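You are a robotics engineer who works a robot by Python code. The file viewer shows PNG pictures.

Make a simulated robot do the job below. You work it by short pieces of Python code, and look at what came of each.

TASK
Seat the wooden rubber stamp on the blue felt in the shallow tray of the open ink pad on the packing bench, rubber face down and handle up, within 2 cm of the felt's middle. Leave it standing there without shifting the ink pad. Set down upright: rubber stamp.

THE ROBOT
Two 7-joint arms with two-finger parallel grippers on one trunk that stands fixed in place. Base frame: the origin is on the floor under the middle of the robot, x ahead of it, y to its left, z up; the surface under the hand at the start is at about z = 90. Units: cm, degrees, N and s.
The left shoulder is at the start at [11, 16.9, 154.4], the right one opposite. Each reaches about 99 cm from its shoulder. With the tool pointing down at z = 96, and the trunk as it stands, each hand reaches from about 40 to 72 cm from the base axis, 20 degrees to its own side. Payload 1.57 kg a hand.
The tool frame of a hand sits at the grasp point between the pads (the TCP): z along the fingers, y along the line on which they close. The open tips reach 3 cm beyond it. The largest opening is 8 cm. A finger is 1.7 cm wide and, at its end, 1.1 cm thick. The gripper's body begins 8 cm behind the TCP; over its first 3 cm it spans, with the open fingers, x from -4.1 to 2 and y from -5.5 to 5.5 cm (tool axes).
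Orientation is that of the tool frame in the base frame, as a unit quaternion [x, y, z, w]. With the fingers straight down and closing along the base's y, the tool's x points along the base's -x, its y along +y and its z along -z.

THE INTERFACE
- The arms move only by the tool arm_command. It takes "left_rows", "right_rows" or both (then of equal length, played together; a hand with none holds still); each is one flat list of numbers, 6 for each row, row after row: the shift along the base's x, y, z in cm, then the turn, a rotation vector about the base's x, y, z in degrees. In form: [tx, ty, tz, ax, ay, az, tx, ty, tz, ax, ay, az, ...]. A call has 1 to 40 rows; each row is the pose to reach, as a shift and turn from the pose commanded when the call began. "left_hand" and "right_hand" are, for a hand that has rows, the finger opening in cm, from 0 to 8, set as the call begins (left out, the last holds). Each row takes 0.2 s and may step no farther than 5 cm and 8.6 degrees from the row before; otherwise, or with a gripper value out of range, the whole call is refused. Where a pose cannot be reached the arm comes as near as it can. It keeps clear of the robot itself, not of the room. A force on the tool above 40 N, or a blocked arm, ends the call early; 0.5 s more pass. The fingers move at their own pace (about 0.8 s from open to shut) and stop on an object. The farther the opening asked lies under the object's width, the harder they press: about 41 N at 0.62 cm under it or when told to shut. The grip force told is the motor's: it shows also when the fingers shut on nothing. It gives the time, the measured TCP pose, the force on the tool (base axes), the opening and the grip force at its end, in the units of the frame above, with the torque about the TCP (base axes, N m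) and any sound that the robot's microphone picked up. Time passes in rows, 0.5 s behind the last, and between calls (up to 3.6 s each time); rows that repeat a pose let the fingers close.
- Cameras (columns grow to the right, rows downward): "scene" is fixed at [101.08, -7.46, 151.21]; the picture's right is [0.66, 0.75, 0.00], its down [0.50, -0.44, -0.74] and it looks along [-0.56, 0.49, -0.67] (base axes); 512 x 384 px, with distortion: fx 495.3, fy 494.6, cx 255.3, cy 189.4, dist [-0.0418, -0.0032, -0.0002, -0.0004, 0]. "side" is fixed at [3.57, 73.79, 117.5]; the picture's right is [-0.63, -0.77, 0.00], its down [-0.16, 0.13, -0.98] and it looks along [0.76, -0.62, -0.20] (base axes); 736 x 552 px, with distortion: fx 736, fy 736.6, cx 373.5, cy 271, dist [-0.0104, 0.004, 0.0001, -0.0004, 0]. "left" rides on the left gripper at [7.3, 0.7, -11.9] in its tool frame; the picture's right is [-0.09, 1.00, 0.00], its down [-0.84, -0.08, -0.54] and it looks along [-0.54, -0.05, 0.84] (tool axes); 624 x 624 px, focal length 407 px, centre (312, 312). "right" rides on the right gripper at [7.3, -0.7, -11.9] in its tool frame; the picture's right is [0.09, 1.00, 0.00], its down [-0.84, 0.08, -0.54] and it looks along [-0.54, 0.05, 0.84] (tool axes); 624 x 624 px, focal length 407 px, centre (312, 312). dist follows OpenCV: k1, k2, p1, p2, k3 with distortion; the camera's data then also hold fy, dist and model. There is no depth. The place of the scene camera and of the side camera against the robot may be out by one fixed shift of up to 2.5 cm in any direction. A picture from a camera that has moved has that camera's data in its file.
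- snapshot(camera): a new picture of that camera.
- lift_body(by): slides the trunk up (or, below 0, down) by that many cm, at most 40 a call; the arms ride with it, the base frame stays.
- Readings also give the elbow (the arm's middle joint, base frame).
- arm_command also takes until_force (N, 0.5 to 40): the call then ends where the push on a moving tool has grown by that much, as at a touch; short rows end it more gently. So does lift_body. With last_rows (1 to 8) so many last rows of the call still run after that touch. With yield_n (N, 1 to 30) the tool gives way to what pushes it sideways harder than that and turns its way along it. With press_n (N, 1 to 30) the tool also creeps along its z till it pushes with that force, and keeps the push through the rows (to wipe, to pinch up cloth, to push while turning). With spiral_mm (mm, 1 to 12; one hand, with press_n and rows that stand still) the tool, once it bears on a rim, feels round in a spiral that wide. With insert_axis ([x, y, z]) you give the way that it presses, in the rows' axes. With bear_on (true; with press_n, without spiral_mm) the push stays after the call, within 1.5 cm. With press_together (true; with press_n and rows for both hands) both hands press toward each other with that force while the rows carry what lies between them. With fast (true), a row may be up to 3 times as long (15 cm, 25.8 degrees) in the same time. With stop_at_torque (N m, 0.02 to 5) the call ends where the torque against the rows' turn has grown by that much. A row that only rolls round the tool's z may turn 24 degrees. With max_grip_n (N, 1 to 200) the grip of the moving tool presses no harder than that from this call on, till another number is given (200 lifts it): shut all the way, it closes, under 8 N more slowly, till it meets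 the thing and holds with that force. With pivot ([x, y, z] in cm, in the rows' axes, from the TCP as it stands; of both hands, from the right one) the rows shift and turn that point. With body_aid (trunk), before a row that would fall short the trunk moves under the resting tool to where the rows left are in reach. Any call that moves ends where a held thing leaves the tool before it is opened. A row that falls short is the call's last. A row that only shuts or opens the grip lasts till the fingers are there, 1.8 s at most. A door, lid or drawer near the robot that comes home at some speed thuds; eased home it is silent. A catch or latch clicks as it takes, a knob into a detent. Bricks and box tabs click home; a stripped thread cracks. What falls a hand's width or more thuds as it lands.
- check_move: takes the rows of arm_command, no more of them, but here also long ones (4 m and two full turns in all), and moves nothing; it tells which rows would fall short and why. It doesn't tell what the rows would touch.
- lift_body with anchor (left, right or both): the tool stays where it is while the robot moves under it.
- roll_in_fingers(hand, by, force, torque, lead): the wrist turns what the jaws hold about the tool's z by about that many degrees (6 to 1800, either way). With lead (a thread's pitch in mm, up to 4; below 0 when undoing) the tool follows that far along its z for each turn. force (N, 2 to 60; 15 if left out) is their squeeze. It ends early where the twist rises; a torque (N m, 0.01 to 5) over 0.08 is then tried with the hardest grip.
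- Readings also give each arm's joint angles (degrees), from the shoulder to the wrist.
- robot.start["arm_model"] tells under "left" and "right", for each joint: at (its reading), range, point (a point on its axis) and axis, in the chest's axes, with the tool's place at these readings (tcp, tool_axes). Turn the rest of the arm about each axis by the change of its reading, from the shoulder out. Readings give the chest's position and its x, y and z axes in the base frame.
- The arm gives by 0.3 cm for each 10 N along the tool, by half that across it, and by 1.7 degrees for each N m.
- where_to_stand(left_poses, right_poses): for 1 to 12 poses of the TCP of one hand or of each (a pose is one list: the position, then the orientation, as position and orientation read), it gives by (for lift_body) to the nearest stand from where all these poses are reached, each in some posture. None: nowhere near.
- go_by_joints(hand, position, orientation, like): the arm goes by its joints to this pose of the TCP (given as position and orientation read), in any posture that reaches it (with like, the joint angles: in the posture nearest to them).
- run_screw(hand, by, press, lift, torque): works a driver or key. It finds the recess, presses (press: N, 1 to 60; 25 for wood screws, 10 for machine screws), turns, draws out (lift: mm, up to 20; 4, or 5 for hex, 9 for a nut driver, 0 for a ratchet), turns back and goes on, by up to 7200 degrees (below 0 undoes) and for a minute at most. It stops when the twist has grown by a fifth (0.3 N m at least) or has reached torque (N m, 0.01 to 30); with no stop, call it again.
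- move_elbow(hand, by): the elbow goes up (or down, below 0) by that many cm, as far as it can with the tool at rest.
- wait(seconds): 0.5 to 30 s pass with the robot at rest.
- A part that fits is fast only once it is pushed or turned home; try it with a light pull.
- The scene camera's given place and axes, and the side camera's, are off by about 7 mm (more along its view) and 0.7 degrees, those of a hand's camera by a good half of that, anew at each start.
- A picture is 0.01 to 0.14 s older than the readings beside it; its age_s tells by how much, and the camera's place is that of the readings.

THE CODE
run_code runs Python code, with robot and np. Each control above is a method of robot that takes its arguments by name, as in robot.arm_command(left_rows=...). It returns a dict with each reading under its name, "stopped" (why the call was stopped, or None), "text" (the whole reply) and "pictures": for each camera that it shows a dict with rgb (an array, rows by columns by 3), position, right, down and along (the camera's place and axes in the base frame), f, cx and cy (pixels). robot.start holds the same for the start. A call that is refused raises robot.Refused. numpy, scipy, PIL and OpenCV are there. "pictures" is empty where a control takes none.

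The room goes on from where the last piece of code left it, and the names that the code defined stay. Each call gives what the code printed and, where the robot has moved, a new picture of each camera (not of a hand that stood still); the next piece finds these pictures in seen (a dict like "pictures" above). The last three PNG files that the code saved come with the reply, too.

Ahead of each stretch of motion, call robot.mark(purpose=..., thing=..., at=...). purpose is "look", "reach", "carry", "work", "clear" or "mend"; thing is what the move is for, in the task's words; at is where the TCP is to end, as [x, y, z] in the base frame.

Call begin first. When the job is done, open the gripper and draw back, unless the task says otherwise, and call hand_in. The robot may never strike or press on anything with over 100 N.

Request:
begin()

```text
The code runs in /workdir/runs/start0.
time: 0.0
left_position: [47.78, 53.01, 107.56]
left_orientation: [-0.001, 1.0, -0.001, -0.001]
left_force: [0.1, -0.3, 0.3]
left_torque: [0.02, 0.03, -0.01]
left_grip_width: 7.99
left_gripper_force: 0.1
left_joint angles: [1.1, 15.6, 36.2, 13.6, 47.8, -39.4, -40.0]
left_elbow: [32.57, 40.44, 129.67]
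right_position: [68.99, 4.49, 120.59]
right_orientation: [0.0, 1.0, -0.001, -0.001]
right_force: [-0.1, 0.1, -0.4]
right_torque: [0.0, -0.01, 0.0]
right_grip_width: 8.0
right_gripper_force: 0.0
right_joint angles: [-10.6, 34.9, -6.5, -0.9, 3.3, -33.6, 23.9]
right_elbow: [50.96, -3.58, 147.24]
trunk travel left (down, up): [-85.8, 3.2]
chest position: [0.45, 0.28, 145.88]
chest axes: [[1.0, 0.0, -0.0031], [0.0, 1.0, -0.0013], [0.0031, 0.0013, 1.0]]
at 0 s; pictures: scene, right, left, side
```

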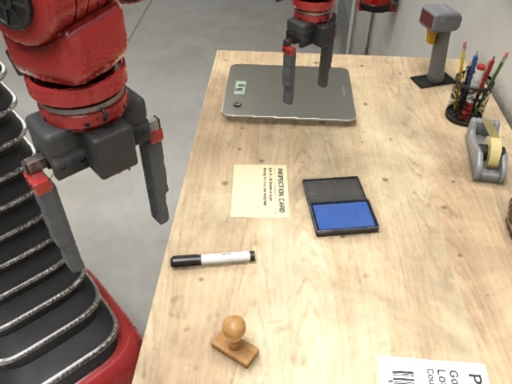

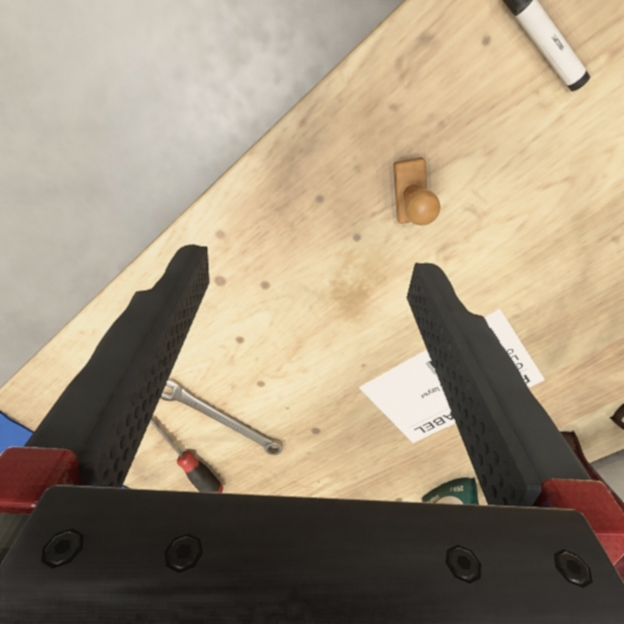

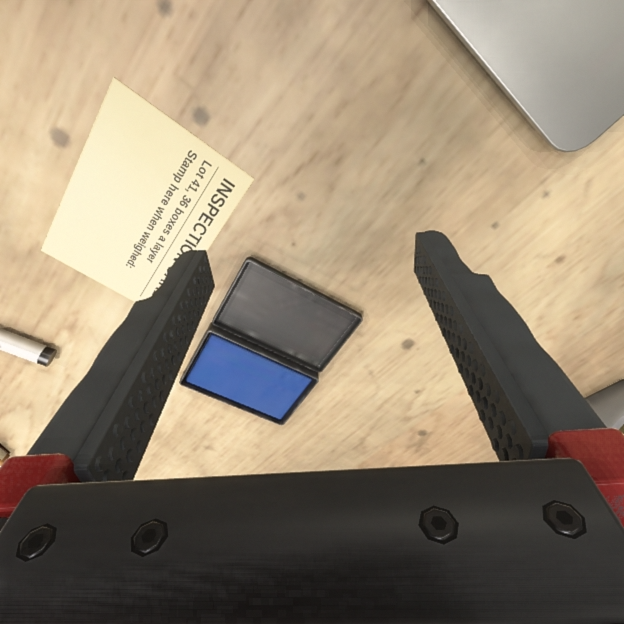

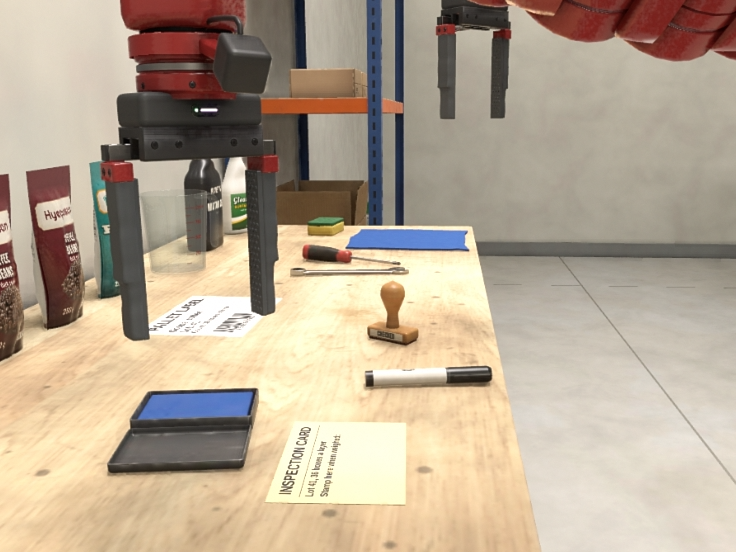

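```python
import cv2, numpy as np
from PIL import Image
P=robot.start['pictures']
for k,v in P.items():
    print(k,{a:(b if a!='rgb' else b.shape) for a,b in v.items()})
print(robot.start.keys())
print(robot.start['arm_model'])
def crop(p,box,s,name):
    im=Image.fromarray(np.array(p['rgb']).astype(np.uint8)).crop(box)
    im=im.resize((im.width*s,im.height*s),Image.BICUBIC); im.save(name)
crop(P['scene'],(190,295,280,384),10,'a.png')
crop(P['side'],(350,265,440,355),10,'b.png')
crop(P['right'],(370,145,460,235),10,'c.png')
```

```text
scene {'position': array([101.08,  -7.46, 151.21]), 'right': array([0.6618, 0.7497, 0.    ]), 'down': array([ 0.5003, -0.4416, -0.7448]), 'along': array([-0.5584,  0.4929, -0.6673]), 'f': 495.3, 'cx': 255.3, 'cy': 189.4, 'fy': 494.6, 'dist': array([-0.0418, -0.0032, -0.0002, -0.0004,  0.    ]), 'model': 'radial', 'age_s': 0.089, 'rgb': (384, 512, 3)}
right {'position': array([ 61.87,   3.69, 132.6 ]), 'right': array([-0.0909,  0.9959, -0.003 ]), 'down': array([0.8378, 0.078 , 0.5405]), 'along': array([ 0.5384,  0.0467, -0.8413]), 'f': 406.7, 'cx': 312.0, 'cy': 312.0, 'age_s': 0.038, 'rgb': (624, 624, 3)}
left {'position': array([ 40.55,  53.73, 119.6 ]), 'right': array([ 9.180e-02,  9.958e-01, -2.000e-04]), 'down': array([ 0.8373, -0.0771,  0.5413]), 'along': array([ 0.539 , -0.0499, -0.8409]), 'f': 406.7, 'cx': 312.0, 'cy': 312.0, 'age_s': 0.037, 'rgb': (624, 624, 3)}
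side {'position': array([  3.57,  73.79, 117.5 ]), 'right': array([-0.6348, -0.7726,  0.    ]), 'down': array([-0.1579,  0.1297, -0.9789]), 'along': array([ 0.7563, -0.6214, -0.2044]), 'f': 736.0, 'cx': 373.5, 'cy': 271.0, 'fy': 736.6, 'dist': array([-0.0104,  0.004 ,  0.0001, -0.0004,  0.    ]), 'model': 'radial', 'age_s': 0.103, 'rgb': (552, 736, 3)}
dict_keys(['stopped', 'text', 'time', 'left_position', 'left_orientation', 'left_force', 'left_torque', 'left_grip_width', 'left_gripper_force', 'left_joint angles', 'left_elbow', 'right_position', 'right_orientation', 'right_force', 'right_torque', 'right_grip_width', 'right_gripper_force', 'right_joint angles', 'right_elbow', 'trunk travel left (down, up)', 'chest position', 'chest axes', 'pictures', 'arm_model'])
{'left': {'at': [1.06, 15.6, 36.17, 13.63, 47.8, -39.38, -39.97], 'range': [[-141.0, 141.0], [-24.0, 37.0], [-36.0, 36.0], [-17.0, 37.0], [-164.0, 164.0], [-39.0, 39.0], [-172.0, 172.0]], 'point': [[10.52, 16.73, 8.61], [15.11, 16.84, -10.35], [22.66, 20.39, -17.44], [32.2, 40.41, -16.05], [36.08, 43.67, -13.31], [46.92, 52.73, -16.24], [46.94, 52.74, -22.24]], 'axis': [[-0.0031, -0.0013, 1.0], [0.0557, -2.9995, -0.0038], [1.3642, 0.0235, 1.4623], [2.8087, -1.1586, -2.6017], [-0.6739, -0.5652, -0.4758], [1.9258, -2.3003, 0.0049], [-0.0046, -0.0017, 1.0]], 'slides': [False, False, False, False, False, False, False], 'tcp': [47.02, 52.77, -37.74], 'tool_axes': [[-1.0, 0.0005, -0.0046], [0.0005, 1.0, 0.0017], [0.0046, 0.0017, -1.0]]}, 'right': {'at': [-10.62, 34.91, -6.47, -0.88, 3.25, -33.59, 23.86], 'range': [[-141.0, 141.0], [-24.0, 37.0], [-36.0, 36.0], [-17.0, 37.0], [-164.0, 164.0], [-39.0, 39.0], [-172.0, 172.0]], 'point': [[10.52, -17.14, 8.57], [19.12, -15.52, -6.61], [29.9, -12.84, -3.66], [50.4, -3.75,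 1.61], [55.57, -1.47, 2.71], [68.27, 4.11, -3.24], [68.3, 4.12, -9.24]], 'axis': [[0.0031, 0.0013, -1.0], [0.5529, -2.9486, -0.0022], [0.5058, 0.0963, -1.9326], [1.5694, -3.6722, 0.2279], [0.8983, 0.3958, 0.1911], [1.2089, -2.7456, 0.0037], [0.0045, 0.0006, -1.0]], 'slides': [False, False, False, False, False, False, False], 'tcp': [68.37, 4.13, -24.74], 'tool_axes': [[-1.0, 0.0016, -0.0045], [0.0016, 1.0, 0.0006], [0.0045, 0.0006, -1.0]]}}
at 0 s; pictures: a.png, b.png, c.png
```

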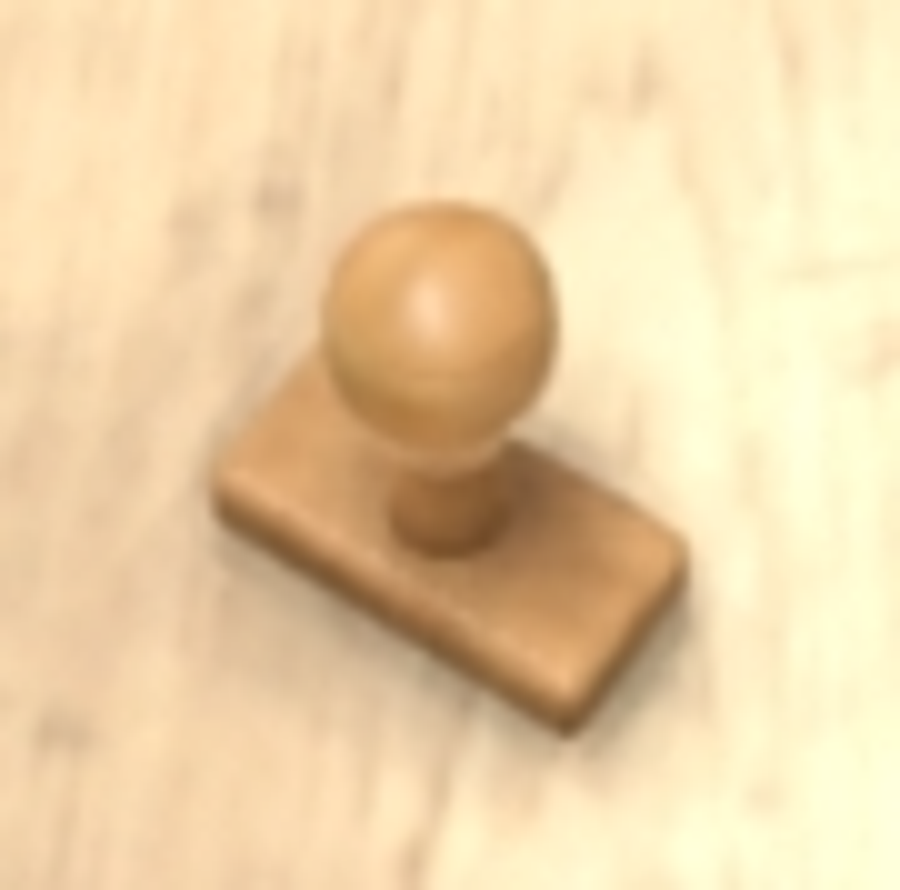

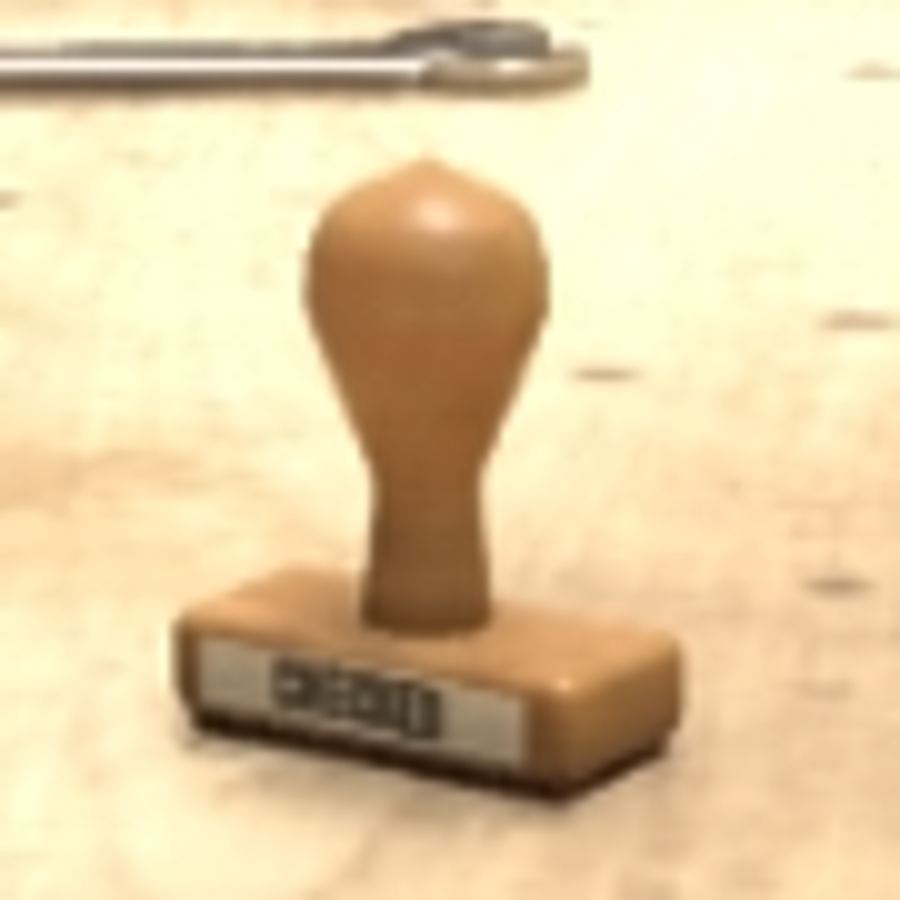

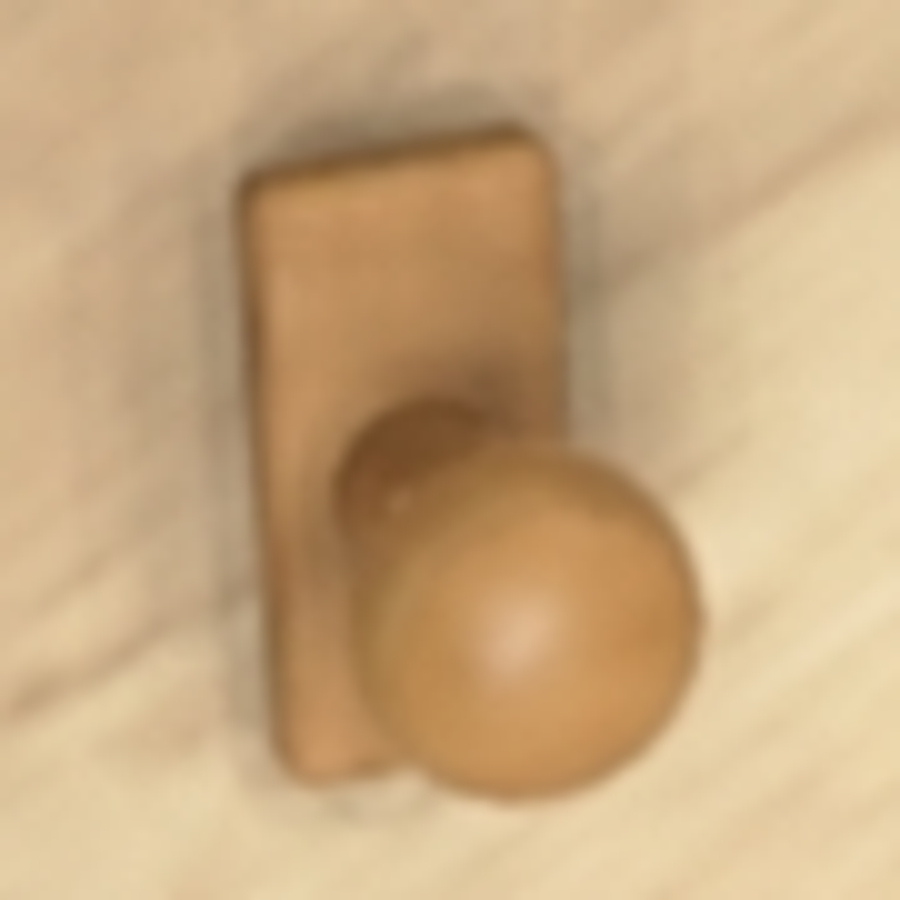

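```python
crop(P['scene'],(295,165,385,245),10,'a.png')
crop(P['side'],(100,375,270,485),6,'b.png')
crop(P['left'],(170,245,370,435),5,'c.png')
```

```text
at 0 s; pictures: a.png, b.png, c.png
```

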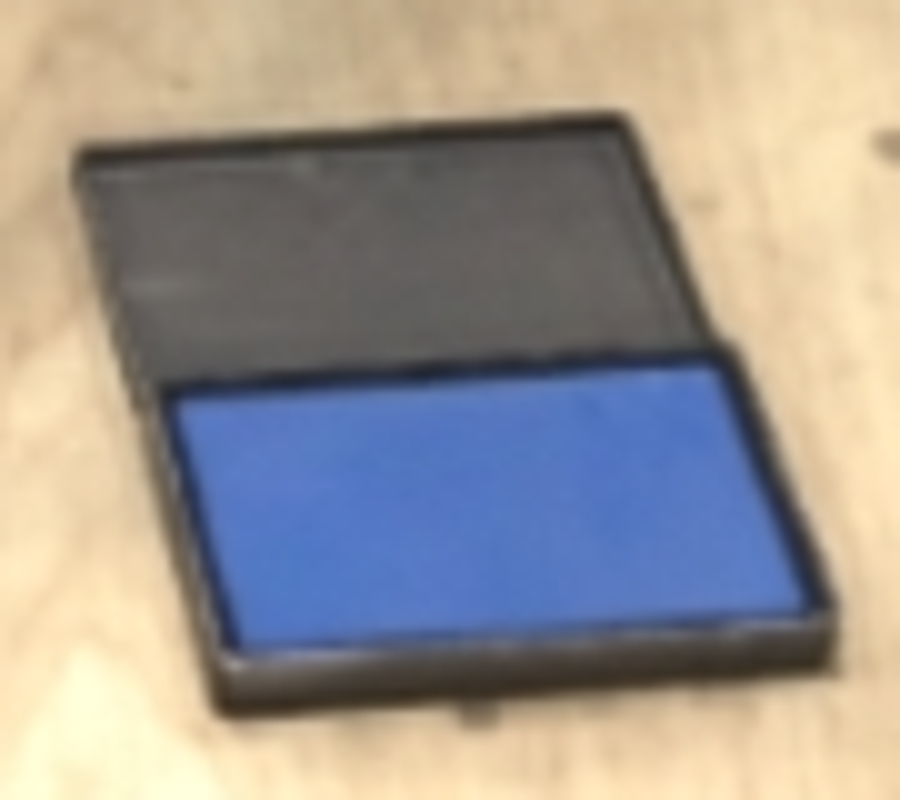

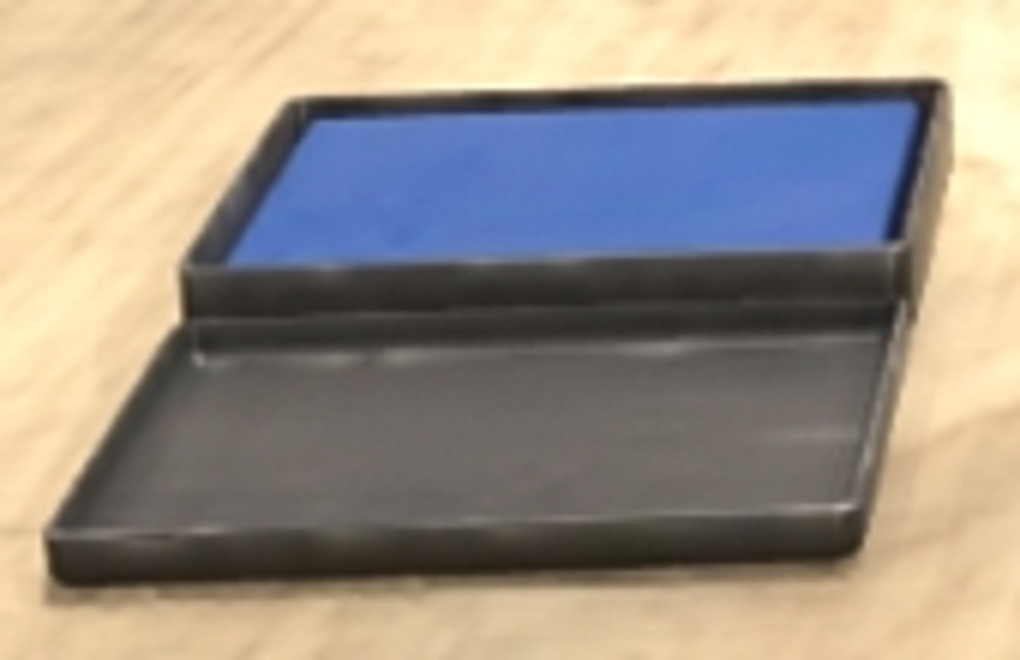

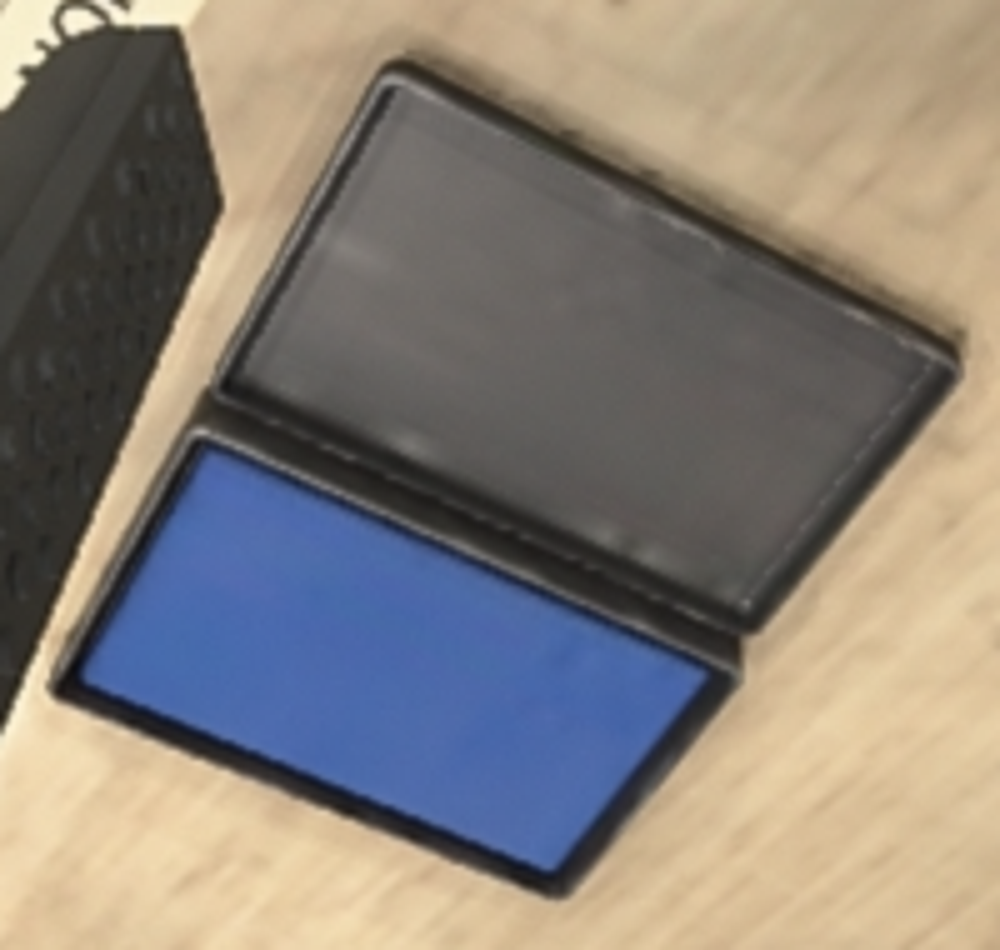

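```python
def ray(p,uv):
    u,v=uv
    fy=p.get('fy',p['f'])
    if 'dist' in p:
        K=np.array([[p['f'],0,p['cx']],[0,fy,p['cy']],[0,0,1.]])
        x,y=cv2.undistortPoints(np.array([[[u,v]]],float),K,np.array(p['dist'],float))[0,0]
    else:
        x,y=(u-p['cx'])/p['f'],(v-p['cy'])/fy
    d=x*np.array(p['right'])+y*np.array(p['down'])+np.array(p['along'])
    return np.array(p['position'],float),d/np.linalg.norm(d)
def onz(p,uv,z):
    o,d=ray(p,uv); return o+d*(z-o[2])/d[2]
def tri(obs):
    A=np.zeros((3,3));b=np.zeros(3)
    rs=[ray(p,uv) for p,uv in obs]
    for o,d in rs:
        M=np.eye(3)-np.outer(d,d);A+=M;b+=M@o
    X=np.linalg.solve(A,b)
    return X,[round(float(np.linalg.norm(np.cross(X-o,d))),2) for o,d in rs]
def proj(p,X):
    X=np.array(X,float)-p['position']
    c=np.array([X@p['right'],X@p['down'],X@p['along']])
    x,y=c[0]/c[2],c[1]/c[2]
    if 'dist' in p:
        k1,k2,p1,p2,k3=p['dist'];r=x*x+y*y
        g=1+k1*r+k2*r*r
        x,y=x*g+2*p1*x*y+p2*(r+2*x*x),y*g+p1*(r+2*y*y)+2*p2*x*y
    return np.array([p['f']*x+p['cx'],p.get('fy',p['f'])*y+p['cy']])
def cc(x0,y0,s): return lambda X,Y:(x0+X/s-.5,y0+Y/s-.5)
L=cc(170,245,5);S=cc(295,165,10);D=cc(100,375,6)
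S2=cc(190,295,10);D2=cc(350,265,10);R2=cc(370,145,10)
F={
'feltA':{'left':L(207,443),'scene':S(175,402)},
'feltB':{'left':L(710,677),'scene':S(720,365)},
'feltC':{'left':L(553,873),'scene':S(808,610),'side':D(313,120)},
'feltD':{'left':L(80,682),'scene':S(240,652),'side':D(920,100)},
'rimA':{'left':L(195,427),'scene':S(152,385),'side':D(905,245)},
'rimB':{'left':L(740,677),'scene':S(733,347),'side':D(184,265)},
'rimC':{'left':L(560,896),'scene':S(836,610),'side':D(292,100)},
'rimD':{'left':L(52,688),'scene':S(220,663),'side':D(946,80)},
'lidE':{'left':L(387,74),'scene':S(77,152),'side':D(863,508)},
'lidF':{'left':L(960,368),'scene':S(623,114),'side':D(47,533)},
'card1':{'left':(114,78),'scene':(234,165),'side':(405,504)},
'card2':{'left':(253,177),'scene':(287,165),'side':(266,502)},
'card3':{'left':(41,249),'scene':(230,217),'side':(406,423)},
'knob':{'right':R2(530,620),'scene':S2(440,322),'side':D2(428,285)},
'st1':{'right':R2(245,185),'scene':S2(215,475),'side':D2(682,645)},
'st2':{'right':R2(548,142),'side':D2(565,688)},
'st3':{'right':R2(290,780),'scene':S2(570,705),'side':D2(295,568)},
'st4':{'scene':S2(688,550),'side':D2(175,620)},
}
for k,o in F.items():
    X,e=tri([(P[c],uv) for c,uv in o.items()]); print(k,X.round(2),e)
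crop(P['scene'],(30,150,190,290),6,'a.png')
crop(P['scene'],(265,30,355,115),10,'b.png')
crop(P['side'],(100,260,290,350),5,'c.png')
```

```text
feltA [60.24 42.63 90.5 ] [0.45, 0.45]
feltB [66.12 50.81 90.7 ] [0.64, 0.64]
feltC [71.   47.1  90.64] [0.75, 0.58, 0.17]
feltD [65.3  38.92 90.63] [0.6, 0.46, 0.14]
rimA [59.76 42.45 90.71] [0.55, 0.4, 0.17]
rimB [66.   51.26 90.79] [0.77, 0.62, 0.15]
rimC [71.43 47.24 90.89] [0.71, 0.57, 0.14]
rimD [65.33 38.39 90.78] [0.59, 0.47, 0.13]
lidE [53.77 46.7  89.92] [0.63, 0.4, 0.26]
lidF [59.96 55.58 90.06] [0.76, 0.63, 0.15]
card1 [40.82 40.32 89.07] [0.39, 0.2, 0.28]
card2 [47.81 48.23 89.1 ] [0.48, 0.21, 0.32]
card3 [51.87 30.29 89.19] [0.35, 0.2, 0.17]
knob [72.67 14.26 95.74] [0.61, 0.35, 0.3]
st1 [70.14 12.07 91.1 ] [0.42, 0.2, 0.24]
st2 [69.38 14.95 91.29] [0.39, 0.39]
st3 [75.97 13.6  91.18] [0.55, 0.35, 0.23]
st4 [75.15 16.02 90.94] [0.04, 0.04]
at 0 s; pictures: a.png, b.png, c.png
```

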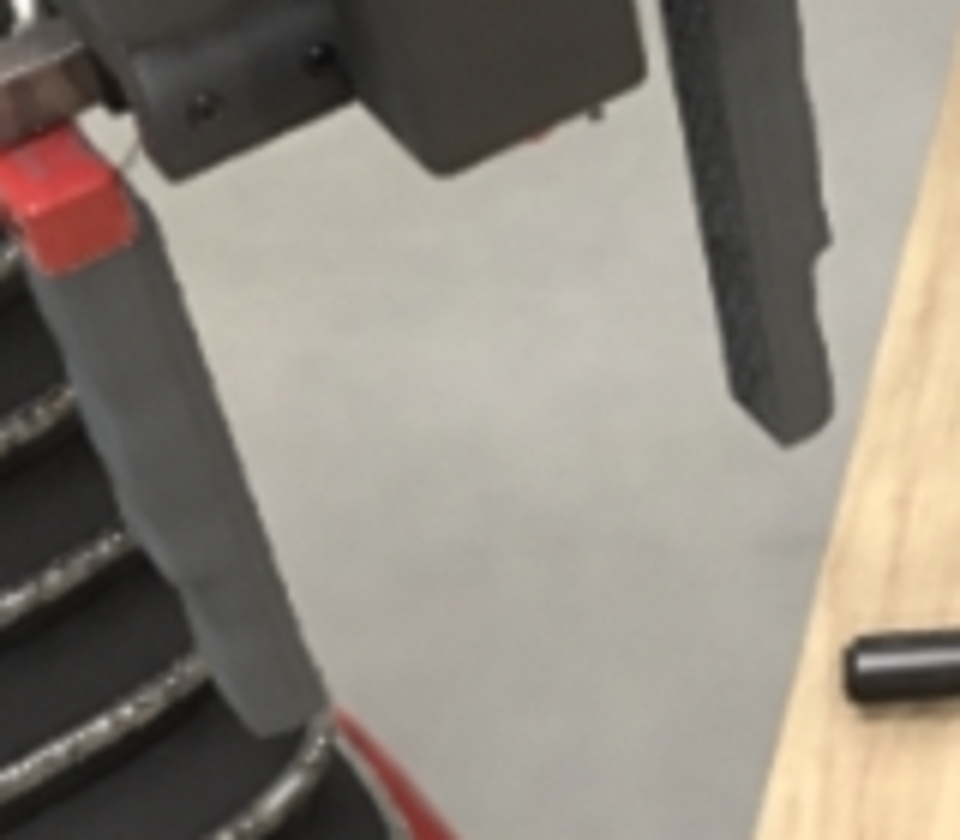

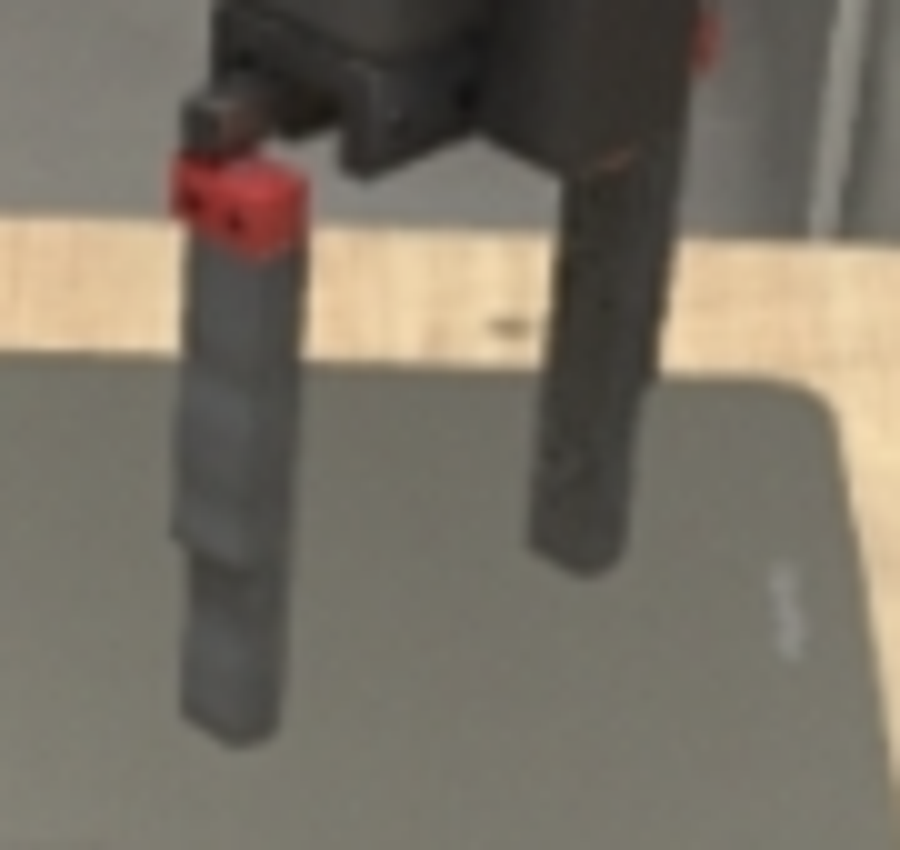

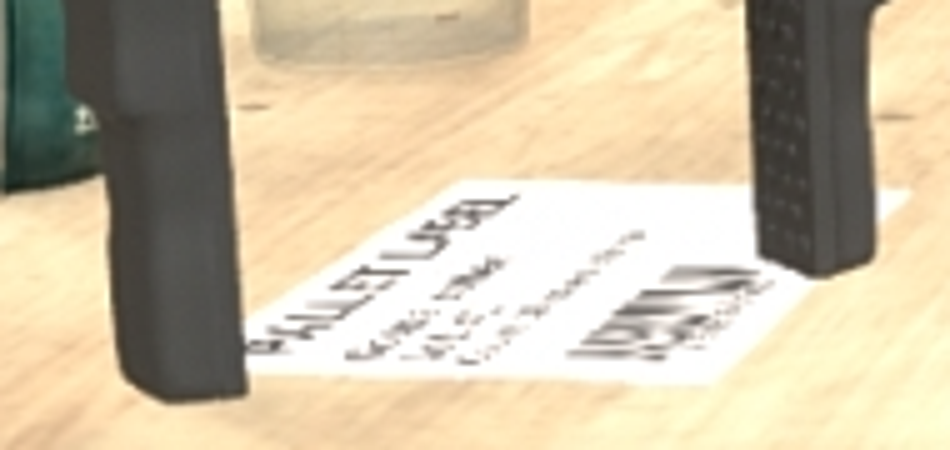

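```python
crop(P['side'],(430,70,520,130),10,'a.png')
im=[Image.fromarray(P[c]['rgb']).crop(b).resize(((b[2]-b[0])*s,(b[3]-b[1])*s),Image.BICUBIC) for c,b,s in [('scene',(160,240,270,280),8),('side',(355,355,505,400),6),('right',(490,0,600,100),5),('left',(0,315,70,375),6)]]
W=Image.new('RGB',(1000,1100));W.paste(im[0],(0,0));W.paste(im[1],(0,320));W.paste(im[2],(0,600));W.paste(im[3],(560,600));W.save('b.png')
im=[Image.fromarray(P[c]['rgb']).crop(b).resize(((b[2]-b[0])*s,(b[3]-b[1])*s),Image.BICUBIC) for c,b,s in [('right',(170,230,230,300),7),('right',(395,245,455,315),7),('left',(170,235,230,305),7),('left',(400,220,460,290),7)]]
W=Image.new('RGB',(840,980));W.paste(im[0],(0,0));W.paste(im[1],(420,0));W.paste(im[2],(0,490));W.paste(im[3],(420,490));W.save('c.png')
```

```text
at 0 s; pictures: a.png, b.png, c.png
```

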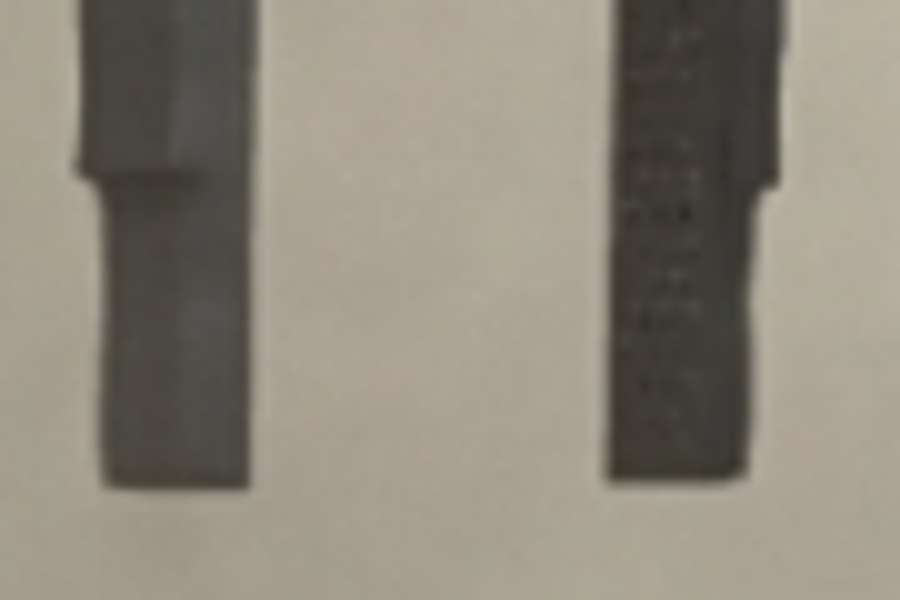

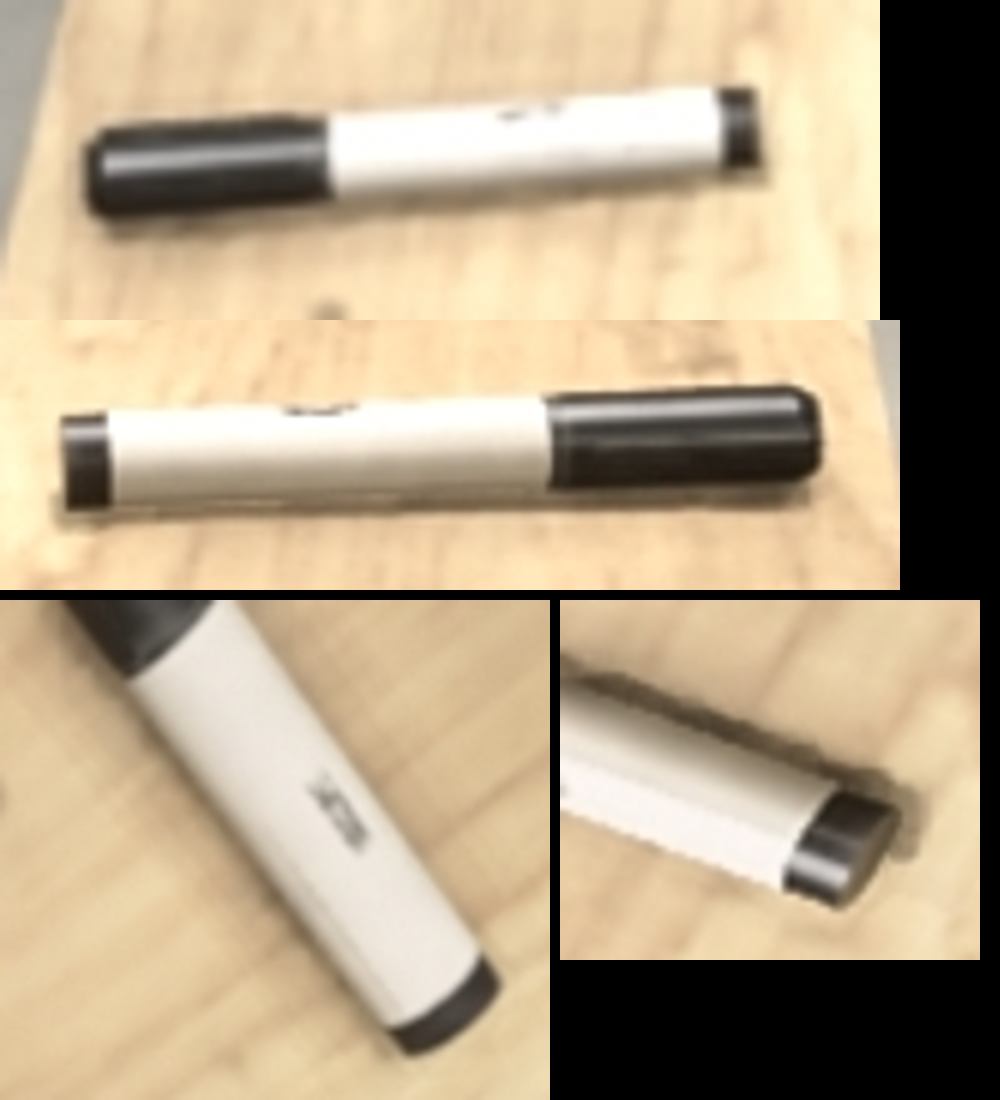

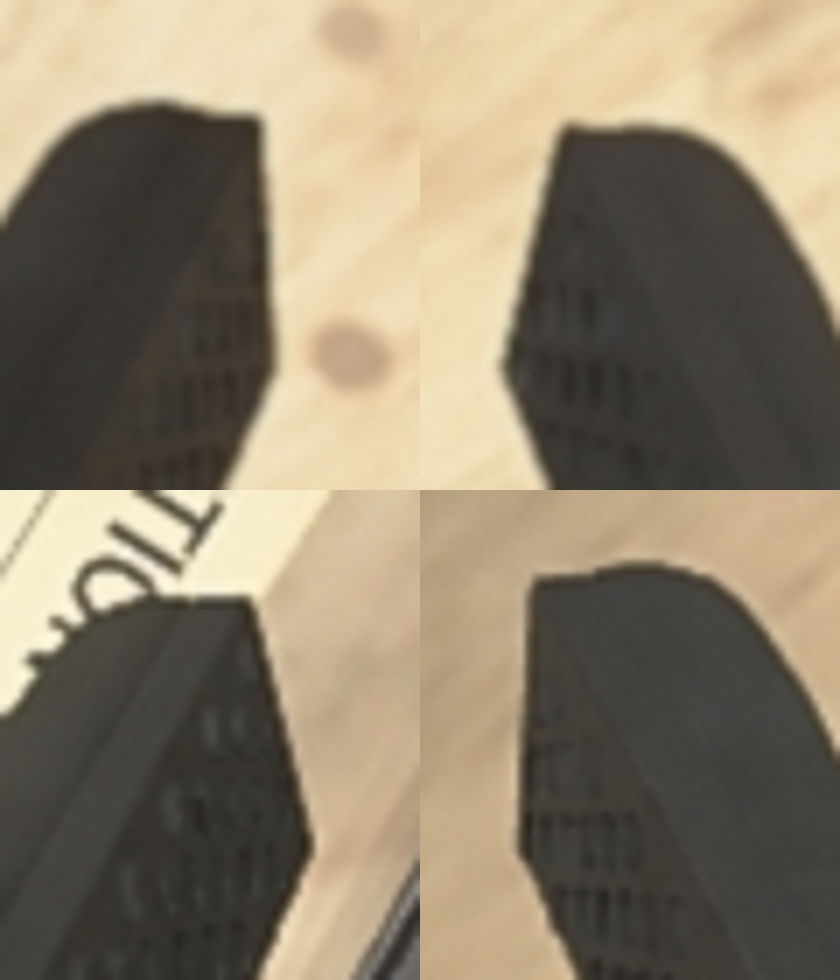

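```python
from scipy.optimize import least_squares
from scipy.spatial.transform import Rotation as Rot
st=robot.start
def toolpt(h,p,r=st): return np.array(r[h+'_position'])+Rot.from_quat(r[h+'_orientation']).apply(p)
S3=cc(30,150,6);S4=cc(265,30,10);D3=cc(100,260,5);D4=cc(430,70,10)
# (cam, hand, sign of base x, sign of y, pixel)
K=[('scene','right',-1,1,S3(730,395)),('scene','right',1,1,S3(787,447)),('scene','right',1,-1,S3(332,712)),
('scene','left',-1,1,S4(530,545)),('scene','left',1,1,S4(585,580)),('scene','left',1,-1,S4(278,733)),
('side','left',1,-1,D3(760,255)),('side','left',-1,-1,D3(815,277)),('side','left',-1,1,D3(248,395)),
('side','right',-1,1,D4(250,488)),('side','right',1,-1,D4(607,483)),
('right','right',-1,-1,cc(170,230,7)(261,116)),('right','right',1,-1,cc(170,230,7)(276,372)),
('right','right',-1,1,cc(395,245,7)(565-420,124)),('right','right',1,1,cc(395,245,7)(502-420,368)),
('left','left',-1,-1,cc(170,235,7)(252,597-490)),('left','left',1,-1,cc(170,235,7)(315,850-490)),
('left','left',-1,1,cc(400,220,7)(532-420,578-490)),('left','left',1,1,cc(400,220,7)(518-420,850-490))]
F['mk1']={'scene':cc(160,240,8)(720,128),'side':cc(355,355,6)(110,460-320),'right':cc(490,0,5)(432,988-600),'left':cc(0,315,6)(812-560,838-600)}
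F['mk2']={'scene':cc(160,240,8)(330,157),'side':cc(355,355,6)(548,441-320),'right':cc(490,0,5)(172,640-600)}
F['mklogo']={'scene':cc(160,240,8)(532,110),'side':cc(355,355,6)(320,409-320),'right':cc(490,0,5)(338,812-600)}
F['lab1']={'right':(360,387),'side':D3(910,188)}
F['lab2']={'right':(413,443),'side':D3(460,180)}
F['lab3']={'right':(499,309),'side':D3(712,385),'scene':(379,356)}
F['lab4']={'right':(543,379),'scene':(486,364)}
cams=['scene','side','left','right']
def adj(p,x):
    q=dict(p);R=Rot.from_rotvec(np.radians(x[3:6]))
    q['position']=np.array(p['position'])+x[:3]
    for k in('right','down','along'):q[k]=R.apply(p[k])
    return q
names=list(F)
X0=np.array([tri([(P[c],uv) for c,uv in F[n].items()])[0] for n in names])
def res(x,show=False):
    C={c:adj(P[c],x[6*i:6*i+6]) for i,c in enumerate(cams)}
    w,tz=x[24:26];X=x[26:].reshape(-1,3);r=[]
    for n,Xi in zip(names,X):
        for c,uv in F[n].items():
            e=proj(C[c],Xi)-uv;r+=list(e/0.8)
            if show and np.linalg.norm(e)>1:print(n,c,e.round(1))
    for c,h,sx,sy,uv in K:
        e=proj(C[c],toolpt(h,[-sx*w,4*sy,tz]))-uv;r+=list(e/1.0)
        if show:print(c,h,sx,sy,e.round(1))
    for i,c in enumerate(cams):
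        s=(1.3,.5) if i<2 else (.25,.3)
        r+=list(x[6*i:6*i+3]/s[0])+list(x[6*i+3:6*i+6]/s[1])
    r+=[(w-.85)/.1,(tz-3)/.2]
    z=[X[names.index(n)][2] for n in('card1','card2','card3','lab1','lab2','lab3','lab4')]
    r+=list((np.array(z)-np.mean(z))/.05)
    return np.array(r)
sol=least_squares(res,np.r_[np.zeros(24),.85,3,X0.ravel()],loss='soft_l1')
x=sol.x;res(x,True)
print(x[:24].reshape(4,6).round(2),x[24:26])
XX=dict(zip(names,x[26:].reshape(-1,3)))
for n in names:print(n,XX[n].round(2))
C={c:adj(P[c],x[6*i:6*i+6]) for i,c in enumerate(cams)}
```

```text
card2 scene [-1.4 -0.1]
st1 right [1.1 0.4]
lab1 side [-0.5  0.9]
lab3 side [-1.2 -0.1]
lab3 scene [-1.1 -0.2]
lab4 right [0.1 1.1]
scene right -1 1 [-0.  0.]
scene right 1 1 [-0.3  0.2]
scene right 1 -1 [-0.4 -1. ]
scene left -1 1 [-0.4  0.2]
scene left 1 1 [0.5 0. ]
scene left 1 -1 [ 1.  -0.2]
side left 1 -1 [-1.1  0. ]
side left -1 -1 [-0.1  0.2]
side left -1 1 [ 1.5 -0.8]
side right -1 1 [ 1.3 -0.4]
side right 1 -1 [-0.1 -0.3]
right right -1 -1 [ 0.4 -0. ]
right right 1 -1 [0.3 0.5]
right right -1 1 [-0.6 -0.5]
right right 1 1 [-0.2 -0. ]
left left -1 -1 [0.8 0.2]
left left 1 -1 [ 1. -0.]
left left -1 1 [-0.6  0.3]
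left left 1 1 [-0.2 -0.7]
[[-0.79  0.42  0.96  0.32 -0.34 -0.49]
 [ 1.14  0.44  0.76  0.23 -0.   -0.34]
 [ 0.33  0.16 -0.18 -0.77  0.   -0.07]
 [-0.12  0.1  -0.26  0.62  0.44 -0.25]] [0.79890973 2.64135558]
feltA [60.08 43.15 91.67]
feltB [65.96 51.13 91.73]
feltC [70.83 47.57 91.67]
feltD [65.12 39.59 91.71]
rimA [59.62 43.09 91.87]
rimB [65.89 51.67 91.87]
rimC [71.25 47.7  91.91]
rimD [65.12 39.09 91.88]
lidE [53.81 47.25 91.14]
lidF [59.99 55.91 91.18]
card1 [41.18 41.04 90.38]
card2 [47.95 48.69 90.39]
card3 [51.89 31.2  90.38]
knob [72.34 14.97 96.46]
st1 [69.81 12.82 91.89]
st2 [69.14 15.49 92.  ]
st3 [75.59 14.32 91.92]
st4 [74.91 16.99 91.88]
mk1 [61.35 27.35 91.29]
mk2 [56.96 20.97 91.34]
mklogo [59.1  24.32 92.08]
lab1 [99.81 14.04 90.41]
lab2 [110.6   23.94  90.39]
lab3 [85.92 29.12 90.39]
lab4 [96.63 39.06 90.38]
at 0 s; pictures: none, as the robot has not moved
```

```python
def q_yaw(a,): return (Rot.from_euler('z',a,degrees=True)*Rot.from_quat([0,1,0,0])).as_quat()
def pose(p,a): return list(map(float,p))+list(map(float,q_yaw(a)))
G=np.array([72.35,14.95,96.3]);T=np.array([65.5,45.36,97.6])
for a in(-75.5,-30,-20,0,14.5):
    ps=[pose(G+[0,0,8],a),pose(G,a),pose(T+[0,0,8],a+39.5),pose(T,a+39.5)]
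    for h in('left','right'):
        try:
            r=robot.where_to_stand(**{h+'_poses':ps});print(a,h,r['text'])
        except Exception as e:print(a,h,'ERR',e)
for h in('left','right'):
    p0=np.array(st[h+'_position'])
    rows=[]
    for p,a in[(G+[0,0,8],14.5),(G,14.5),(G+[0,0,8],14.5),(T+[0,0,8],54),(T,54)]:
        rows+=list(p-p0)+[0,0,a]
    print(h,robot.check_move(**{h+'_rows':[float(v) for v in rows]})['text'])
```

```text
-75.5 left by: None
-75.5 right by: None
-30 left by: None
-30 right by: None
-20 left by: None
-20 right by: None
0 left by: None
0 right by: None
14.5 left by: None
14.5 right by: None
left left hand would fall short: row 1, 2, 3, 4, 5 (row 1: joint 3, 6 at its end (1 is at the shoulder); short by 42.0 cm and 13.0 degrees; the last pose is in reach with the trunk moved by -10.0 cm; with body_aid the robot looks for a place from which the rows are in reach)
right right hand would fall short: row 1, 2, 3, 4, 5 (row 1: the arm can't take that pose from this posture; short by 18.4 cm and 14.0 degrees; no clear posture reaches the last pose from here; with body_aid the robot looks for a place from which the rows are in reach)
at 0 s; pictures: scene, side
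```

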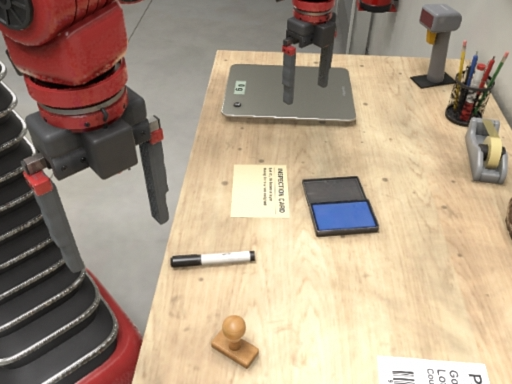

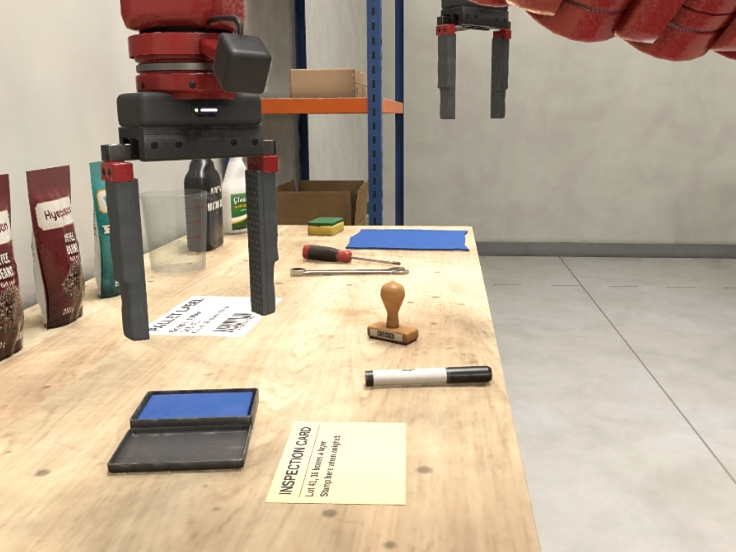

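```python
for nm,p,a in[('G',G,14.5),('G+8',G+[0,0,8],14.5),('T',T,54),('T+8',T+[0,0,8],54)]:
    for h in('left','right'):
        r=robot.where_to_stand(**{h+'_poses':[pose(p,a)]});print(nm,h,r['text'])
AM=st['arm_model']
def fk(h,q,chest=None,dz=0,full=False):
    m=AM[h];R=np.eye(3);t=np.zeros(3);pts=[]
    for i in range(7):
        ax=np.array(m['axis'][i]);p=np.array(m['point'][i])
        pts.append(R@p+t)
        Ri=Rot.from_rotvec(ax*np.radians(q[i]-m['at'][i])).as_matrix()
        t=R@(p-Ri@p)+t;R=R@Ri
    CA=np.array(st['chest axes']).T;cp=np.array(st['chest position'])+[0,0,dz]
    pos=CA@(R@np.array(m['tcp'])+t)+cp
    Rm=CA@R@np.array(m['tool_axes']).T
    if full:return pos,Rm,[CA@p+cp for p in pts]
    return pos,Rm
print(fk('left',AM['left']['at'],full=True))
def ik(h,p,Rm,q0,dz=0,reg=0.002):
    rg=np.array(AM[h]['range'])
    def f(q):
        a,b=fk(h,q,dz=dz)
        return np.r_[a-p,Rot.from_matrix(b@Rm.T).as_rotvec()*30,reg*(q-q0)]
    s=least_squares(f,np.clip(q0,rg[:,0]+.01,rg[:,1]-.01),bounds=(rg[:,0],rg[:,1]))
    return s.x,np.linalg.norm(s.fun[:3]),np.degrees(np.linalg.norm(s.fun[3:6])/30)
RY=lambda a:Rot.from_quat(q_yaw(a)).as_matrix()
for dz in(0,-5,-10,-15,-20,-25,-30):
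    for h in('left','right'):
        for nm,p,a in[('G',G,14.5),('T',T,54)]:
            q,e,er=ik(h,p,RY(a),np.array(AM[h]['at']),dz)
            print(dz,h,nm,q.round(0),round(e,1),round(er,1))
```

```text
G left by: -20.0
G right by: None
G+8 left by: -20.0
G+8 right by: None
T left by: -20.0
T right by: None
T+8 left by: -10.0
T+8 right by: None
(array([ 47.353006,  53.000938, 107.925637]), array([[-1.00001426e+00,  5.05270000e-04,  1.50000000e-03],
       [ 4.94020000e-04,  1.00000221e+00,  4.00000000e-04],
       [-1.50065000e-03,  3.98450000e-04, -1.00001647e+00]]), [array([ 10.996691,  17.021193, 154.435639]), array([ 15.527915,  17.106545, 135.461267]), array([ 23.055936,  20.647328, 128.343247]), array([ 32.600245,  40.669135, 129.677647]), array([ 36.488739,  43.932697, 132.401381]), array([ 47.319656,  52.988888, 129.425999]), array([ 47.321056,  52.991088, 123.425924])])
0 left G [-14.  19.   7.  11.   7. -31.  19.] 5.4 6.8
0 left T [ 15.  20.   7.  11.   7. -32.  29.] 5.2 6.5
0 right G [-26.  23.  -1.   6.  -1. -29.  13.] 6.7 8.0
0 right T [-47.  24.  -1.   6.  -0. -27.  -5.] 16.0 17.9
-5 left G [-14.  21.   7.  11.   6. -33.  18.] 4.4 5.7
-5 left T [ 15.  21.   7.  11.   6. -34.  28.] 4.3 5.6
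-5 right G [-26.  25.  -1.   6.  -0. -31.  13.] 5.5 6.9
-5 right T [-47.  26.  -1.   6.  -0. -28.  -5.] 14.8 17.4
-10 left G [-14.  23.   7.  11.   5. -35.  18.] 3.8 5.0
-10 left T [ 15.  23.   7.  11.   5. -36.  28.] 3.7 4.9
-10 right G [-26.  27.  -1.   6.  -0. -33.  13.] 4.6 6.1
-10 right T [-47.  27.  -1.   6.  -0. -30.  -5.] 13.9 17.1
-15 left G [-14.  24.   7.  11.   4. -37.  18.] 3.4 4.7
-15 left T [ 15.  25.   7.  11.   4. -38.  28.] 3.4 4.7
-15 right G [-26.  28.  -1.   6.  -0. -34.  13.] 4.1 5.5
-15 right T [-47.  29.  -1.   6.  -0. -31.  -5.] 13.4 17.0
-20 left G [-14.  26.   7.  11.   3. -39.  17.] 3.4 4.7
-20 left T [ 15.  27.   7.  10.   3. -39.  27.] 3.5 4.8
-20 right G [-26.  30.  -1.   6.  -0. -36.  13.] 3.8 5.2
-20 right T [-47.  30.  -1.   6.  -0. -32.  -5.] 13.1 17.0
-25 left G [-15.  29.   7.   9.   1. -39.  17.] 3.6 5.4
-25 left T [ 15.  29.   6.   9.   1. -39.  27.] 3.8 5.8
-25 right G [-26.  31.  -1.   6.   0. -38.  13.] 3.9 5.3
-25 right T [-47.  31.  -1.   6.   0. -34.  -5.] 13.1 17.3
-30 left G [-15.  31.   6.   8.  -1. -39.  16.] 4.2 6.7
-30 left T [ 14.  32.   6.   7.  -1. -39.  26.] 4.4 7.2
-30 right G [-26.  33.  -1.   6.   0. -39.  13.] 4.2 5.8
-30 right T [-47.  33.  -1.   6.   0. -35.  -5.] 13.3 17.9
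at 0 s; pictures: scene, side
```

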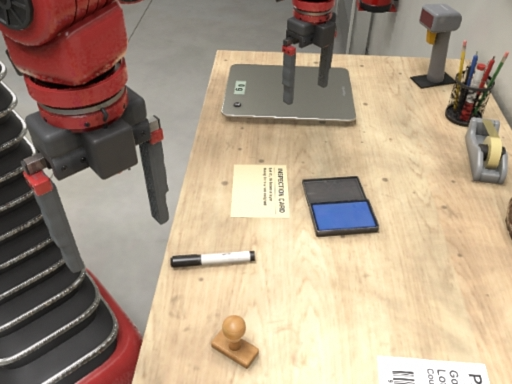

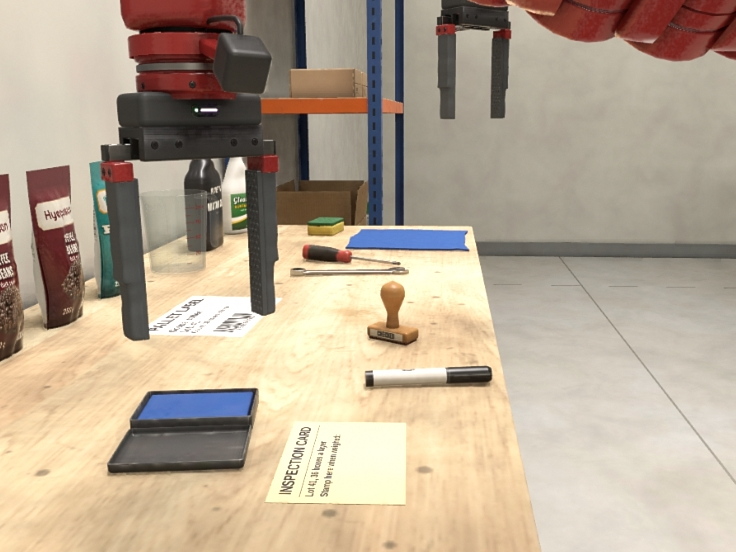

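```python
R0=Rot.from_quat([0,1,0,0])
def ori(yaw,tilt): return Rot.from_euler('z',yaw,degrees=True)*Rot.from_euler('y',-tilt,degrees=True)*R0
pL=np.array(st['left_position']);RL=Rot.from_quat(st['left_orientation'])
def rows_to(poses,p0,Rr):
    out=[]
    for p,R in poses: out+=list(np.array(p)-p0)+list(np.degrees((R*Rr.inv()).as_rotvec()))
    return [float(v) for v in out]
for tilt in(15,20,25,30):
    for yaw in(-40,-30,-20,-5):
        Rg=ori(yaw,tilt);Rt=ori(yaw+39.5,tilt)
        zg=Rg.apply([0,0,1]);zt=Rt.apply([0,0,1])
        ps=[(G-9*zg,Rg),(G,Rg),(G+[0,0,6],Rg),(T+[0,0,5],Rt),(T,Rt),(T-10*zt,Rt)]
        print(tilt,yaw,robot.check_move(left_rows=rows_to(ps,pL,RL))['text'])
```

```text
15 -40 every row is in reach
15 -30 every row is in reach
15 -20 every row is in reach
15 -5 every row is in reach
20 -40 every row is in reach
20 -30 every row is in reach
20 -20 every row is in reach
20 -5 every row is in reach
25 -40 every row is in reach
25 -30 every row is in reach
25 -20 every row is in reach
25 -5 every row is in reach
30 -40 every row is in reach
30 -30 every row is in reach
30 -20 every row is in reach
30 -5 every row is in reach
at 0 s; pictures: scene, side
```

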